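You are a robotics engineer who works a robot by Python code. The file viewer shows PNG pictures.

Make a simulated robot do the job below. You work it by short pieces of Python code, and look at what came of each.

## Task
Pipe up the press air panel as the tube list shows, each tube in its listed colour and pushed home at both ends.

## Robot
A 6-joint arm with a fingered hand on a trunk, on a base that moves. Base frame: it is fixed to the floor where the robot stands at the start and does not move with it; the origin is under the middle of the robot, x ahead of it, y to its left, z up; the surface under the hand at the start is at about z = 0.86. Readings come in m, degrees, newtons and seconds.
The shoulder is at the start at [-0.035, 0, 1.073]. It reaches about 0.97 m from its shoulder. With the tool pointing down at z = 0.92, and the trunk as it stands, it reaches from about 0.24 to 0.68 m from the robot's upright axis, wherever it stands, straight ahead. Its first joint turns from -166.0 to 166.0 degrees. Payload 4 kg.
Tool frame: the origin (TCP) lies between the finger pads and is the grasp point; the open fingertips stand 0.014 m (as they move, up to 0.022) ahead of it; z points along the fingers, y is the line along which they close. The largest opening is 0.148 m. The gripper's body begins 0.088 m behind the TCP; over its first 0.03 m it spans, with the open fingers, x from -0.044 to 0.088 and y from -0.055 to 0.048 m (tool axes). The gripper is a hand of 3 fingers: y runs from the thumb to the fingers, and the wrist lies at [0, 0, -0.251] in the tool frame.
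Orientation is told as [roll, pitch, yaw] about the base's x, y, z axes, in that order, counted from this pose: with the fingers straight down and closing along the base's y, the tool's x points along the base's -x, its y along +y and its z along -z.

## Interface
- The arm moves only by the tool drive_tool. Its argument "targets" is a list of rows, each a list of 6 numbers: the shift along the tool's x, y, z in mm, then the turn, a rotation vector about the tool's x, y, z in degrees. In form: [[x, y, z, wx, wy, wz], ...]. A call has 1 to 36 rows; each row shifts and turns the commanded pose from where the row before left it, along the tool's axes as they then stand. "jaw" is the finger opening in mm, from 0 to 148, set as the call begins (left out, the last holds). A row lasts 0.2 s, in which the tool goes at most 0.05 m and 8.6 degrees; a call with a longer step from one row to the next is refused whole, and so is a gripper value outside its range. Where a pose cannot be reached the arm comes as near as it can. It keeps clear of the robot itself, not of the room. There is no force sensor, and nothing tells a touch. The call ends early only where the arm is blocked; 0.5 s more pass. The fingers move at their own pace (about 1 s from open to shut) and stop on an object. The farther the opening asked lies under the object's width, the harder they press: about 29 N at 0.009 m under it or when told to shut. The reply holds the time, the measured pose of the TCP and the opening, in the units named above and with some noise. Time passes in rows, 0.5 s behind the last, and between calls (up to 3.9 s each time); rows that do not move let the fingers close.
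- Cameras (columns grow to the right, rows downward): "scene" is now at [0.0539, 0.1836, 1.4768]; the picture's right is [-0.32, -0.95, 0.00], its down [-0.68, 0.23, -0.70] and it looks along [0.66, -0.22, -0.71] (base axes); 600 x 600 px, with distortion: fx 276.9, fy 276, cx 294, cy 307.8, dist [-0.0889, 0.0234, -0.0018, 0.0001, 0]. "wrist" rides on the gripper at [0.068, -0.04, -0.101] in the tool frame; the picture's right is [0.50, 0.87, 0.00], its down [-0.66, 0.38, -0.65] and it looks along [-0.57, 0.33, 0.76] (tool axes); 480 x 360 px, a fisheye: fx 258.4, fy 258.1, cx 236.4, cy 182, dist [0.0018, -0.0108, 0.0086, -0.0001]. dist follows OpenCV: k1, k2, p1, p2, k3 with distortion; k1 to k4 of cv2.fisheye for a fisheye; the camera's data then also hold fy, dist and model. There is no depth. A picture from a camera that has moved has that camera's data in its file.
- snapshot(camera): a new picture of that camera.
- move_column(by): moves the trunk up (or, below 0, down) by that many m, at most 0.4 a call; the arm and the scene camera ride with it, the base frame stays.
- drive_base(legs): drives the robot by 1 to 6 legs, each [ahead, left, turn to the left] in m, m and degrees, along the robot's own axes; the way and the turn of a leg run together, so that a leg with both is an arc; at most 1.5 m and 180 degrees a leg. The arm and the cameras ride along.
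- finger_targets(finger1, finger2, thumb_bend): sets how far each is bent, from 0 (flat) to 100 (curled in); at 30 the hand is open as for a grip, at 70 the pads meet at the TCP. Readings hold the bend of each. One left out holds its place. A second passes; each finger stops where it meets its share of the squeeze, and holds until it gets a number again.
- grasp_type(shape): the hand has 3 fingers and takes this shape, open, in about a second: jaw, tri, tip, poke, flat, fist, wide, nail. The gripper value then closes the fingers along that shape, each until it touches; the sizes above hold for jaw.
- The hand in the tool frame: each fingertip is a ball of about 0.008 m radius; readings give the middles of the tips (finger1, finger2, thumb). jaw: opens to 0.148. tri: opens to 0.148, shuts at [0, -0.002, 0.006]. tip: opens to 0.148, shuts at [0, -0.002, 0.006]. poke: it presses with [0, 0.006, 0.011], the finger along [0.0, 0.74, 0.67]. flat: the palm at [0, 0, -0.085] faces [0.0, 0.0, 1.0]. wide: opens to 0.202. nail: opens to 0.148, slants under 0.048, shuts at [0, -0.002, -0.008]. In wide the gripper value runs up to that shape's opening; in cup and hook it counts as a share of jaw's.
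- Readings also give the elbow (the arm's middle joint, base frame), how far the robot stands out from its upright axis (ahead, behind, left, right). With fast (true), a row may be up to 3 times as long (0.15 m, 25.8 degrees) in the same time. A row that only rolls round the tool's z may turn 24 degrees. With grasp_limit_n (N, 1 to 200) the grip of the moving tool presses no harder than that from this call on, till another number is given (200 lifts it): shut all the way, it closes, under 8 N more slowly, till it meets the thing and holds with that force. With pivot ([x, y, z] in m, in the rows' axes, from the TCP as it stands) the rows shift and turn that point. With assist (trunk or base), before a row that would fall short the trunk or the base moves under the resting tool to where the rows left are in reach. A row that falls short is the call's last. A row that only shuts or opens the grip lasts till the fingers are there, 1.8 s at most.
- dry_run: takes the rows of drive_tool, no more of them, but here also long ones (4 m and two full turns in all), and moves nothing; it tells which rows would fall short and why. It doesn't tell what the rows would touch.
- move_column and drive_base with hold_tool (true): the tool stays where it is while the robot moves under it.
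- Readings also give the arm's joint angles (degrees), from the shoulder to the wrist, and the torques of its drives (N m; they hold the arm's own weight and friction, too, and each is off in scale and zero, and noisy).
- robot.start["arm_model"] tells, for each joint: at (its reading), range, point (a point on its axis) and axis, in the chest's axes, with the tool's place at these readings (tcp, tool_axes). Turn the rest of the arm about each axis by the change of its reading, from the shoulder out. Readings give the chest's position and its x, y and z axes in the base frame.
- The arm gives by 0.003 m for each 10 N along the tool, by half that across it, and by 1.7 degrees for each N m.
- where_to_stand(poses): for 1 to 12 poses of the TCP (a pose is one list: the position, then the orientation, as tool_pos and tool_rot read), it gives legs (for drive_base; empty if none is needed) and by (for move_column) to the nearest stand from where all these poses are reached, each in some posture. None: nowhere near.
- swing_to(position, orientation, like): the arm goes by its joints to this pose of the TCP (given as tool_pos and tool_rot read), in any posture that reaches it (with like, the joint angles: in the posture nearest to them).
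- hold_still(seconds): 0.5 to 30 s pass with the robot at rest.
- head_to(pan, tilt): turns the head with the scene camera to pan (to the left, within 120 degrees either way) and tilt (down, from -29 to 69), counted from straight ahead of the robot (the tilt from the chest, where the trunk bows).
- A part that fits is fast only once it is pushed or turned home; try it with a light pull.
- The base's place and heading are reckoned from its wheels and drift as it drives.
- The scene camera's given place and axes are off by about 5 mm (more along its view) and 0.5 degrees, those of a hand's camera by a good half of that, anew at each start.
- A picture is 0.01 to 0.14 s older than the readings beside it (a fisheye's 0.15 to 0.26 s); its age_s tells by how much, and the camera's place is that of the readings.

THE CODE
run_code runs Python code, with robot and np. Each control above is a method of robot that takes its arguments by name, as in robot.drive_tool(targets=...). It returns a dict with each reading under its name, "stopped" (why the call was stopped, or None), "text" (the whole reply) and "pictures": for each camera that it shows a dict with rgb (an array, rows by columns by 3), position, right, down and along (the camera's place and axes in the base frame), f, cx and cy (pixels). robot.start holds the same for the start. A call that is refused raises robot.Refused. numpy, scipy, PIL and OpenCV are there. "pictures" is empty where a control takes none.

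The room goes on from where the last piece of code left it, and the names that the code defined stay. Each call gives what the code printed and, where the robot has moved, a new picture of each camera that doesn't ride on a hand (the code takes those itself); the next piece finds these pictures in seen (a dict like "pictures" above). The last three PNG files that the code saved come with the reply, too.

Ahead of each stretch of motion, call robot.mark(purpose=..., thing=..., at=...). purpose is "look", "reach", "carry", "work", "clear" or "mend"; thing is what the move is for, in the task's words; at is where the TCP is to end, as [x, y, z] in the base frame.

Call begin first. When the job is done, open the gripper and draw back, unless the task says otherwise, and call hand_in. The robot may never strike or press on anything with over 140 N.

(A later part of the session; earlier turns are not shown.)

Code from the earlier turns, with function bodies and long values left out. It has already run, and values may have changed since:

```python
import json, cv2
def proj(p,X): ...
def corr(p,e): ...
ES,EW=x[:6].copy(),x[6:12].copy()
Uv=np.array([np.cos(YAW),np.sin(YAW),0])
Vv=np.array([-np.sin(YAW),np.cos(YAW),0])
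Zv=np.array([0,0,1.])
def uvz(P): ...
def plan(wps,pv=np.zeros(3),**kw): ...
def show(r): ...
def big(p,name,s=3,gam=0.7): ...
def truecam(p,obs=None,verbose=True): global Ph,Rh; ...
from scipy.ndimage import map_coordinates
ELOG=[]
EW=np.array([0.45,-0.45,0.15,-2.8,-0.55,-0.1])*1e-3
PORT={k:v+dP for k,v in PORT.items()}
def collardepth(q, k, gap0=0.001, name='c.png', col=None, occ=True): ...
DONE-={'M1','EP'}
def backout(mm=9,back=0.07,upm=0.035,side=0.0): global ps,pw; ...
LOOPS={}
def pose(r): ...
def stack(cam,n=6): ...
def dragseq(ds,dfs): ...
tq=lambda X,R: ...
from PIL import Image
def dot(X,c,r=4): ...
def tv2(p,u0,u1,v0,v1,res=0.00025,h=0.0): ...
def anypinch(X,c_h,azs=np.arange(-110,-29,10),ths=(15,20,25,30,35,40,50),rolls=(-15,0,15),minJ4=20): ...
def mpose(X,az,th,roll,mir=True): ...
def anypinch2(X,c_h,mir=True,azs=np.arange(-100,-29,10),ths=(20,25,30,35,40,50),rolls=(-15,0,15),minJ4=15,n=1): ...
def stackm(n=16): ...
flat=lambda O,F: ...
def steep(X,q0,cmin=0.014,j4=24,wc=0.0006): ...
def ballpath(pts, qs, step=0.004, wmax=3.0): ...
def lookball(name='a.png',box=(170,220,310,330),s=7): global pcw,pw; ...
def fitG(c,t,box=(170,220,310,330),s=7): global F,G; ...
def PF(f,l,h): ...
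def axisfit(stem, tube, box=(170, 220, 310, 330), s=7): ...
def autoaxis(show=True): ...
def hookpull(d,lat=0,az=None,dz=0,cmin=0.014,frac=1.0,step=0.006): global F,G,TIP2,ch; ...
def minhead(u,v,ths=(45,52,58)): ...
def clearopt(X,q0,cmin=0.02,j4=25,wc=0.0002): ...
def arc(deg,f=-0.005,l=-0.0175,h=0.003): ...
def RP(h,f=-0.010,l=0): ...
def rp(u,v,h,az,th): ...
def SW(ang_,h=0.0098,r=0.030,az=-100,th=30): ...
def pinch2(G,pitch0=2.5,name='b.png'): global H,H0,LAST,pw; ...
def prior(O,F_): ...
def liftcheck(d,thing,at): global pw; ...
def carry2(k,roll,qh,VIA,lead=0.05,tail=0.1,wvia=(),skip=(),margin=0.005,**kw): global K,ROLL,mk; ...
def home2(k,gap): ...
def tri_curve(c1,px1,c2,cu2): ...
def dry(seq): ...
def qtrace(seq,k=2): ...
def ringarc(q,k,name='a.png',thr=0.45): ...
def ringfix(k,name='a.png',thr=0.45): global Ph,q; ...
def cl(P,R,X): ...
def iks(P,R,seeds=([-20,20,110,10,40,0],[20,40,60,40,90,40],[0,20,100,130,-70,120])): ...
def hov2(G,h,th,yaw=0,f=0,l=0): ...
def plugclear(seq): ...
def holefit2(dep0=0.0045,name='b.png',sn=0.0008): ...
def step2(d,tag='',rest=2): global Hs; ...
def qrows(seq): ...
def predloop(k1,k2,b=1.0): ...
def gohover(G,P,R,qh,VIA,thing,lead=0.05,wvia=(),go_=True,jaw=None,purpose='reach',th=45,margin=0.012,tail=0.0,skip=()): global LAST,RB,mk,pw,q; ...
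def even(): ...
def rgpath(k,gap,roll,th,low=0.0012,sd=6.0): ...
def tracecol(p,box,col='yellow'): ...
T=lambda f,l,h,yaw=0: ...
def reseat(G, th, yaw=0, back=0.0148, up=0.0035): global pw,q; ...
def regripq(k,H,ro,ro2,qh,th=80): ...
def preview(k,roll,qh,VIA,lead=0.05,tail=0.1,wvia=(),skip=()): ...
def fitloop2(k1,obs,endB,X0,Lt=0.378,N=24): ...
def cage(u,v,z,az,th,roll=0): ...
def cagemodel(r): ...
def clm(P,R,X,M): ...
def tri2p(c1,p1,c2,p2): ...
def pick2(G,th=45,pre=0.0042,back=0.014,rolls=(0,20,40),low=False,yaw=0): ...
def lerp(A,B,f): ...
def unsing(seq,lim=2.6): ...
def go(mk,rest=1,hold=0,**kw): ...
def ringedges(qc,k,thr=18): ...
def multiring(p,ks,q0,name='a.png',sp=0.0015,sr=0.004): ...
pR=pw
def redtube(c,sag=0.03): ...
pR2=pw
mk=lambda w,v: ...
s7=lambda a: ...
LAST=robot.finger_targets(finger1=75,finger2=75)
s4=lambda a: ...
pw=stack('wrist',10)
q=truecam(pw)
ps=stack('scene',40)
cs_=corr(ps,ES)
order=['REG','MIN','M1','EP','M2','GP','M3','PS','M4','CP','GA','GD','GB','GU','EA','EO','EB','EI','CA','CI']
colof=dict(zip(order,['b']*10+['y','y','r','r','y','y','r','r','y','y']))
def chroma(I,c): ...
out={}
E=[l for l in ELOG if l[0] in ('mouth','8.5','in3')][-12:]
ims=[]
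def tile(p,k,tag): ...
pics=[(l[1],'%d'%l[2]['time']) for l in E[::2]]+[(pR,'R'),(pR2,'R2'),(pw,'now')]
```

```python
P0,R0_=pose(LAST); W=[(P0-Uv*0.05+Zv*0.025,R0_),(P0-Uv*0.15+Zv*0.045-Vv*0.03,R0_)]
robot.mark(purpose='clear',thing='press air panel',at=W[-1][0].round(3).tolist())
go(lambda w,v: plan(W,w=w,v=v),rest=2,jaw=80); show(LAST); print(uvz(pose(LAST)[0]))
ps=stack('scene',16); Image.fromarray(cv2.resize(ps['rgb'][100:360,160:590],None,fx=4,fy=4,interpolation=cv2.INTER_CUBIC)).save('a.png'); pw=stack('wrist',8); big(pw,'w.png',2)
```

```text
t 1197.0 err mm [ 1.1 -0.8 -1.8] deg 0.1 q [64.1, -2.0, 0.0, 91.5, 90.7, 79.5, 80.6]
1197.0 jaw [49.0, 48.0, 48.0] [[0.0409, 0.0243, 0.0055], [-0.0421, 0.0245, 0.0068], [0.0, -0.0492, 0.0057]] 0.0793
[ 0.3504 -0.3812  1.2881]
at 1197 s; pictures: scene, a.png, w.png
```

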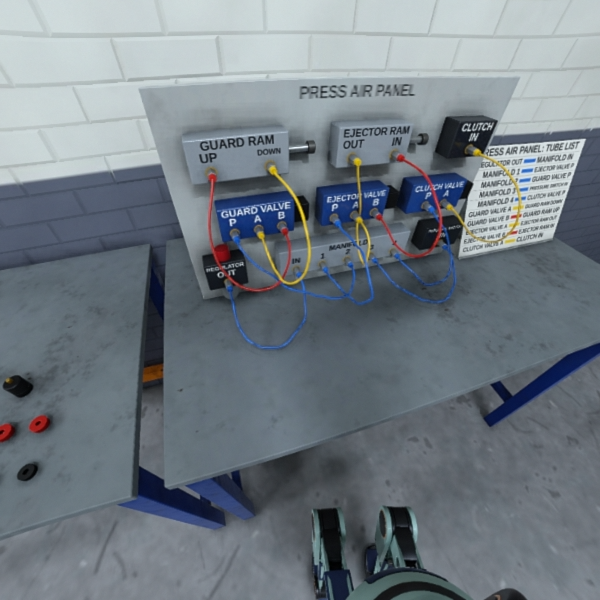

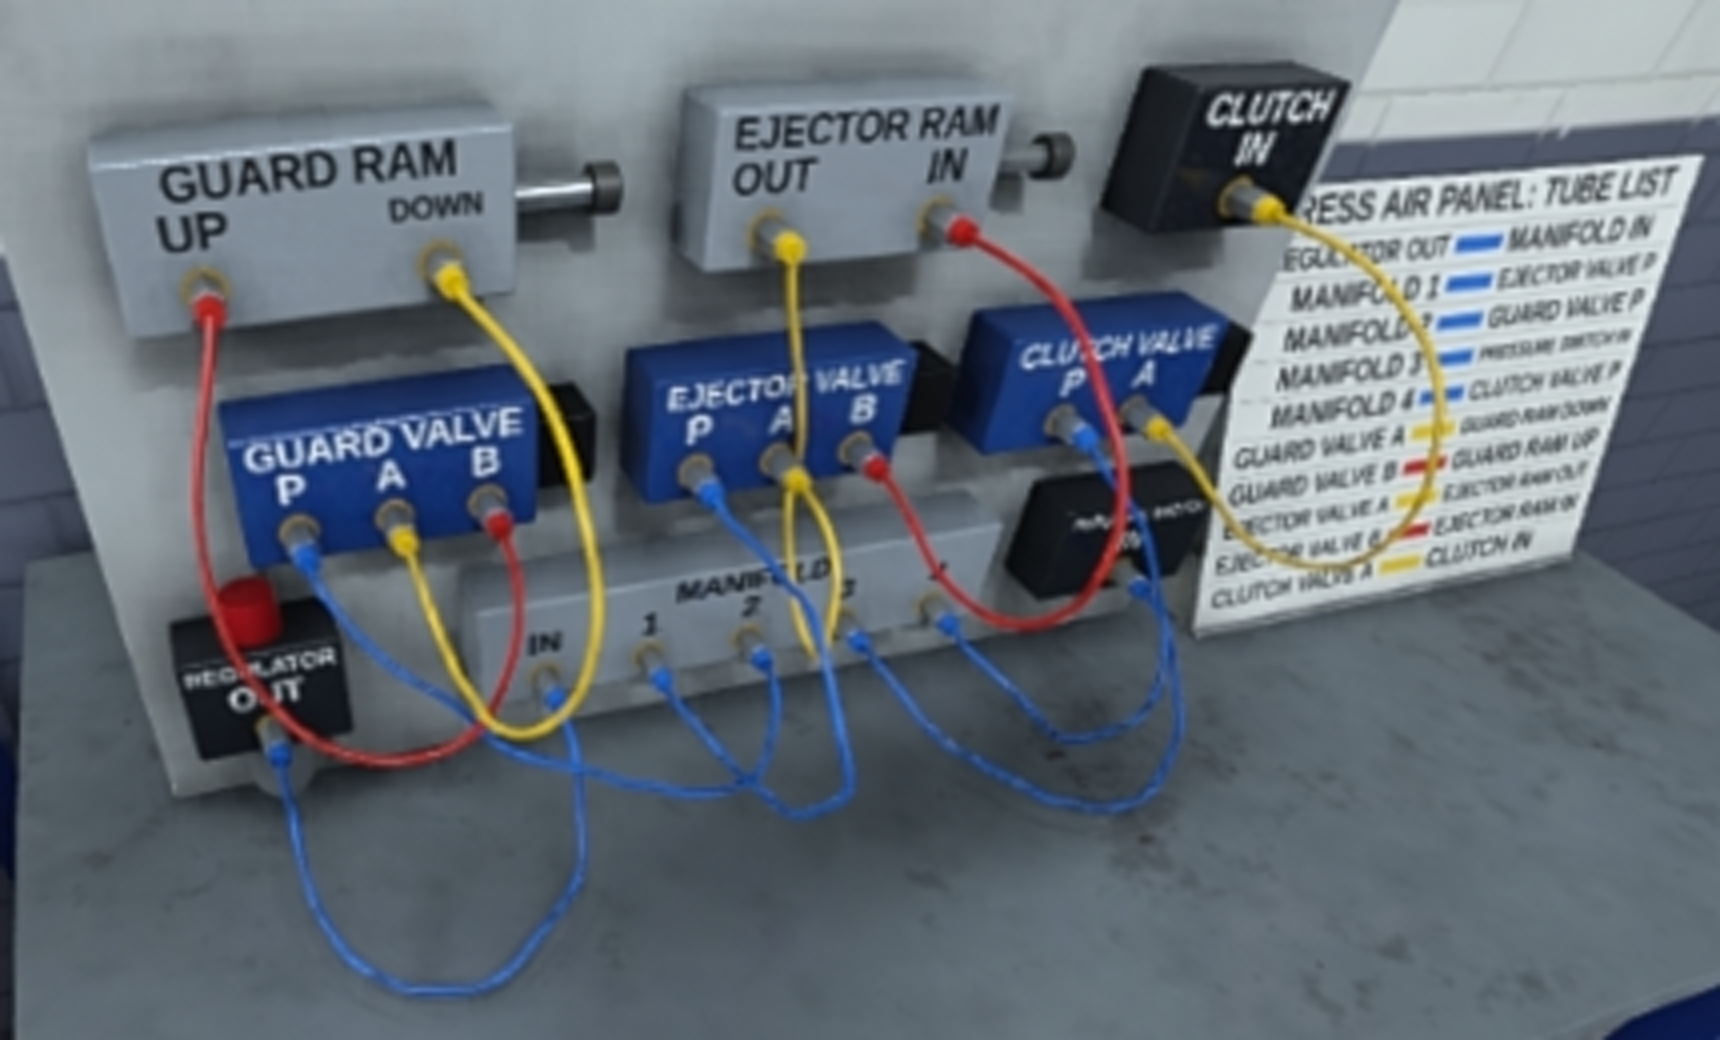

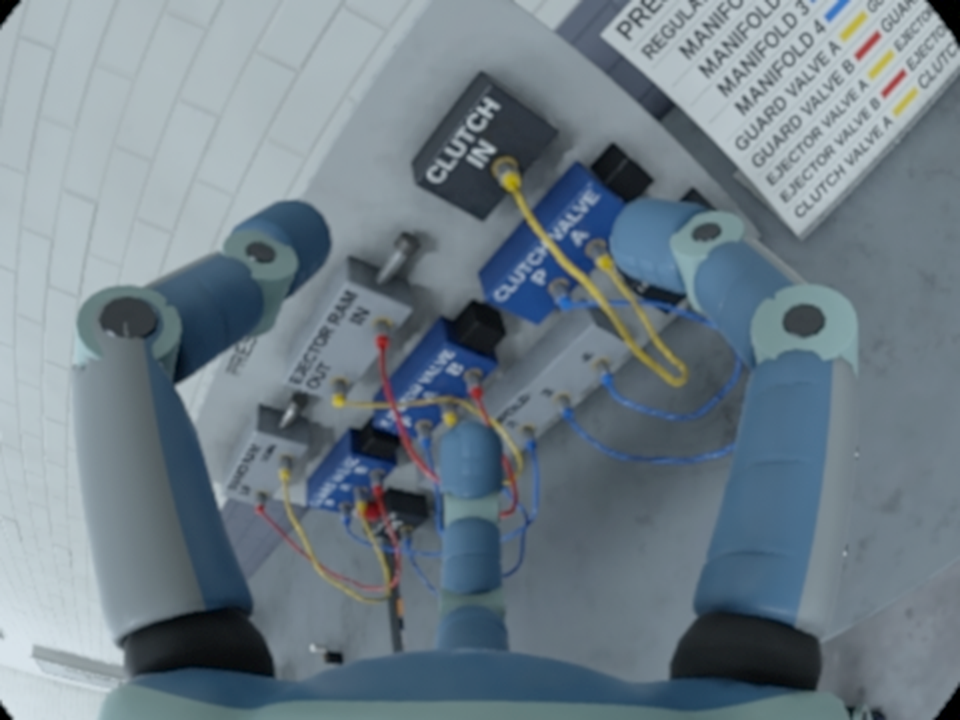

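Request:
hand_in()

```text
Handed in.
```

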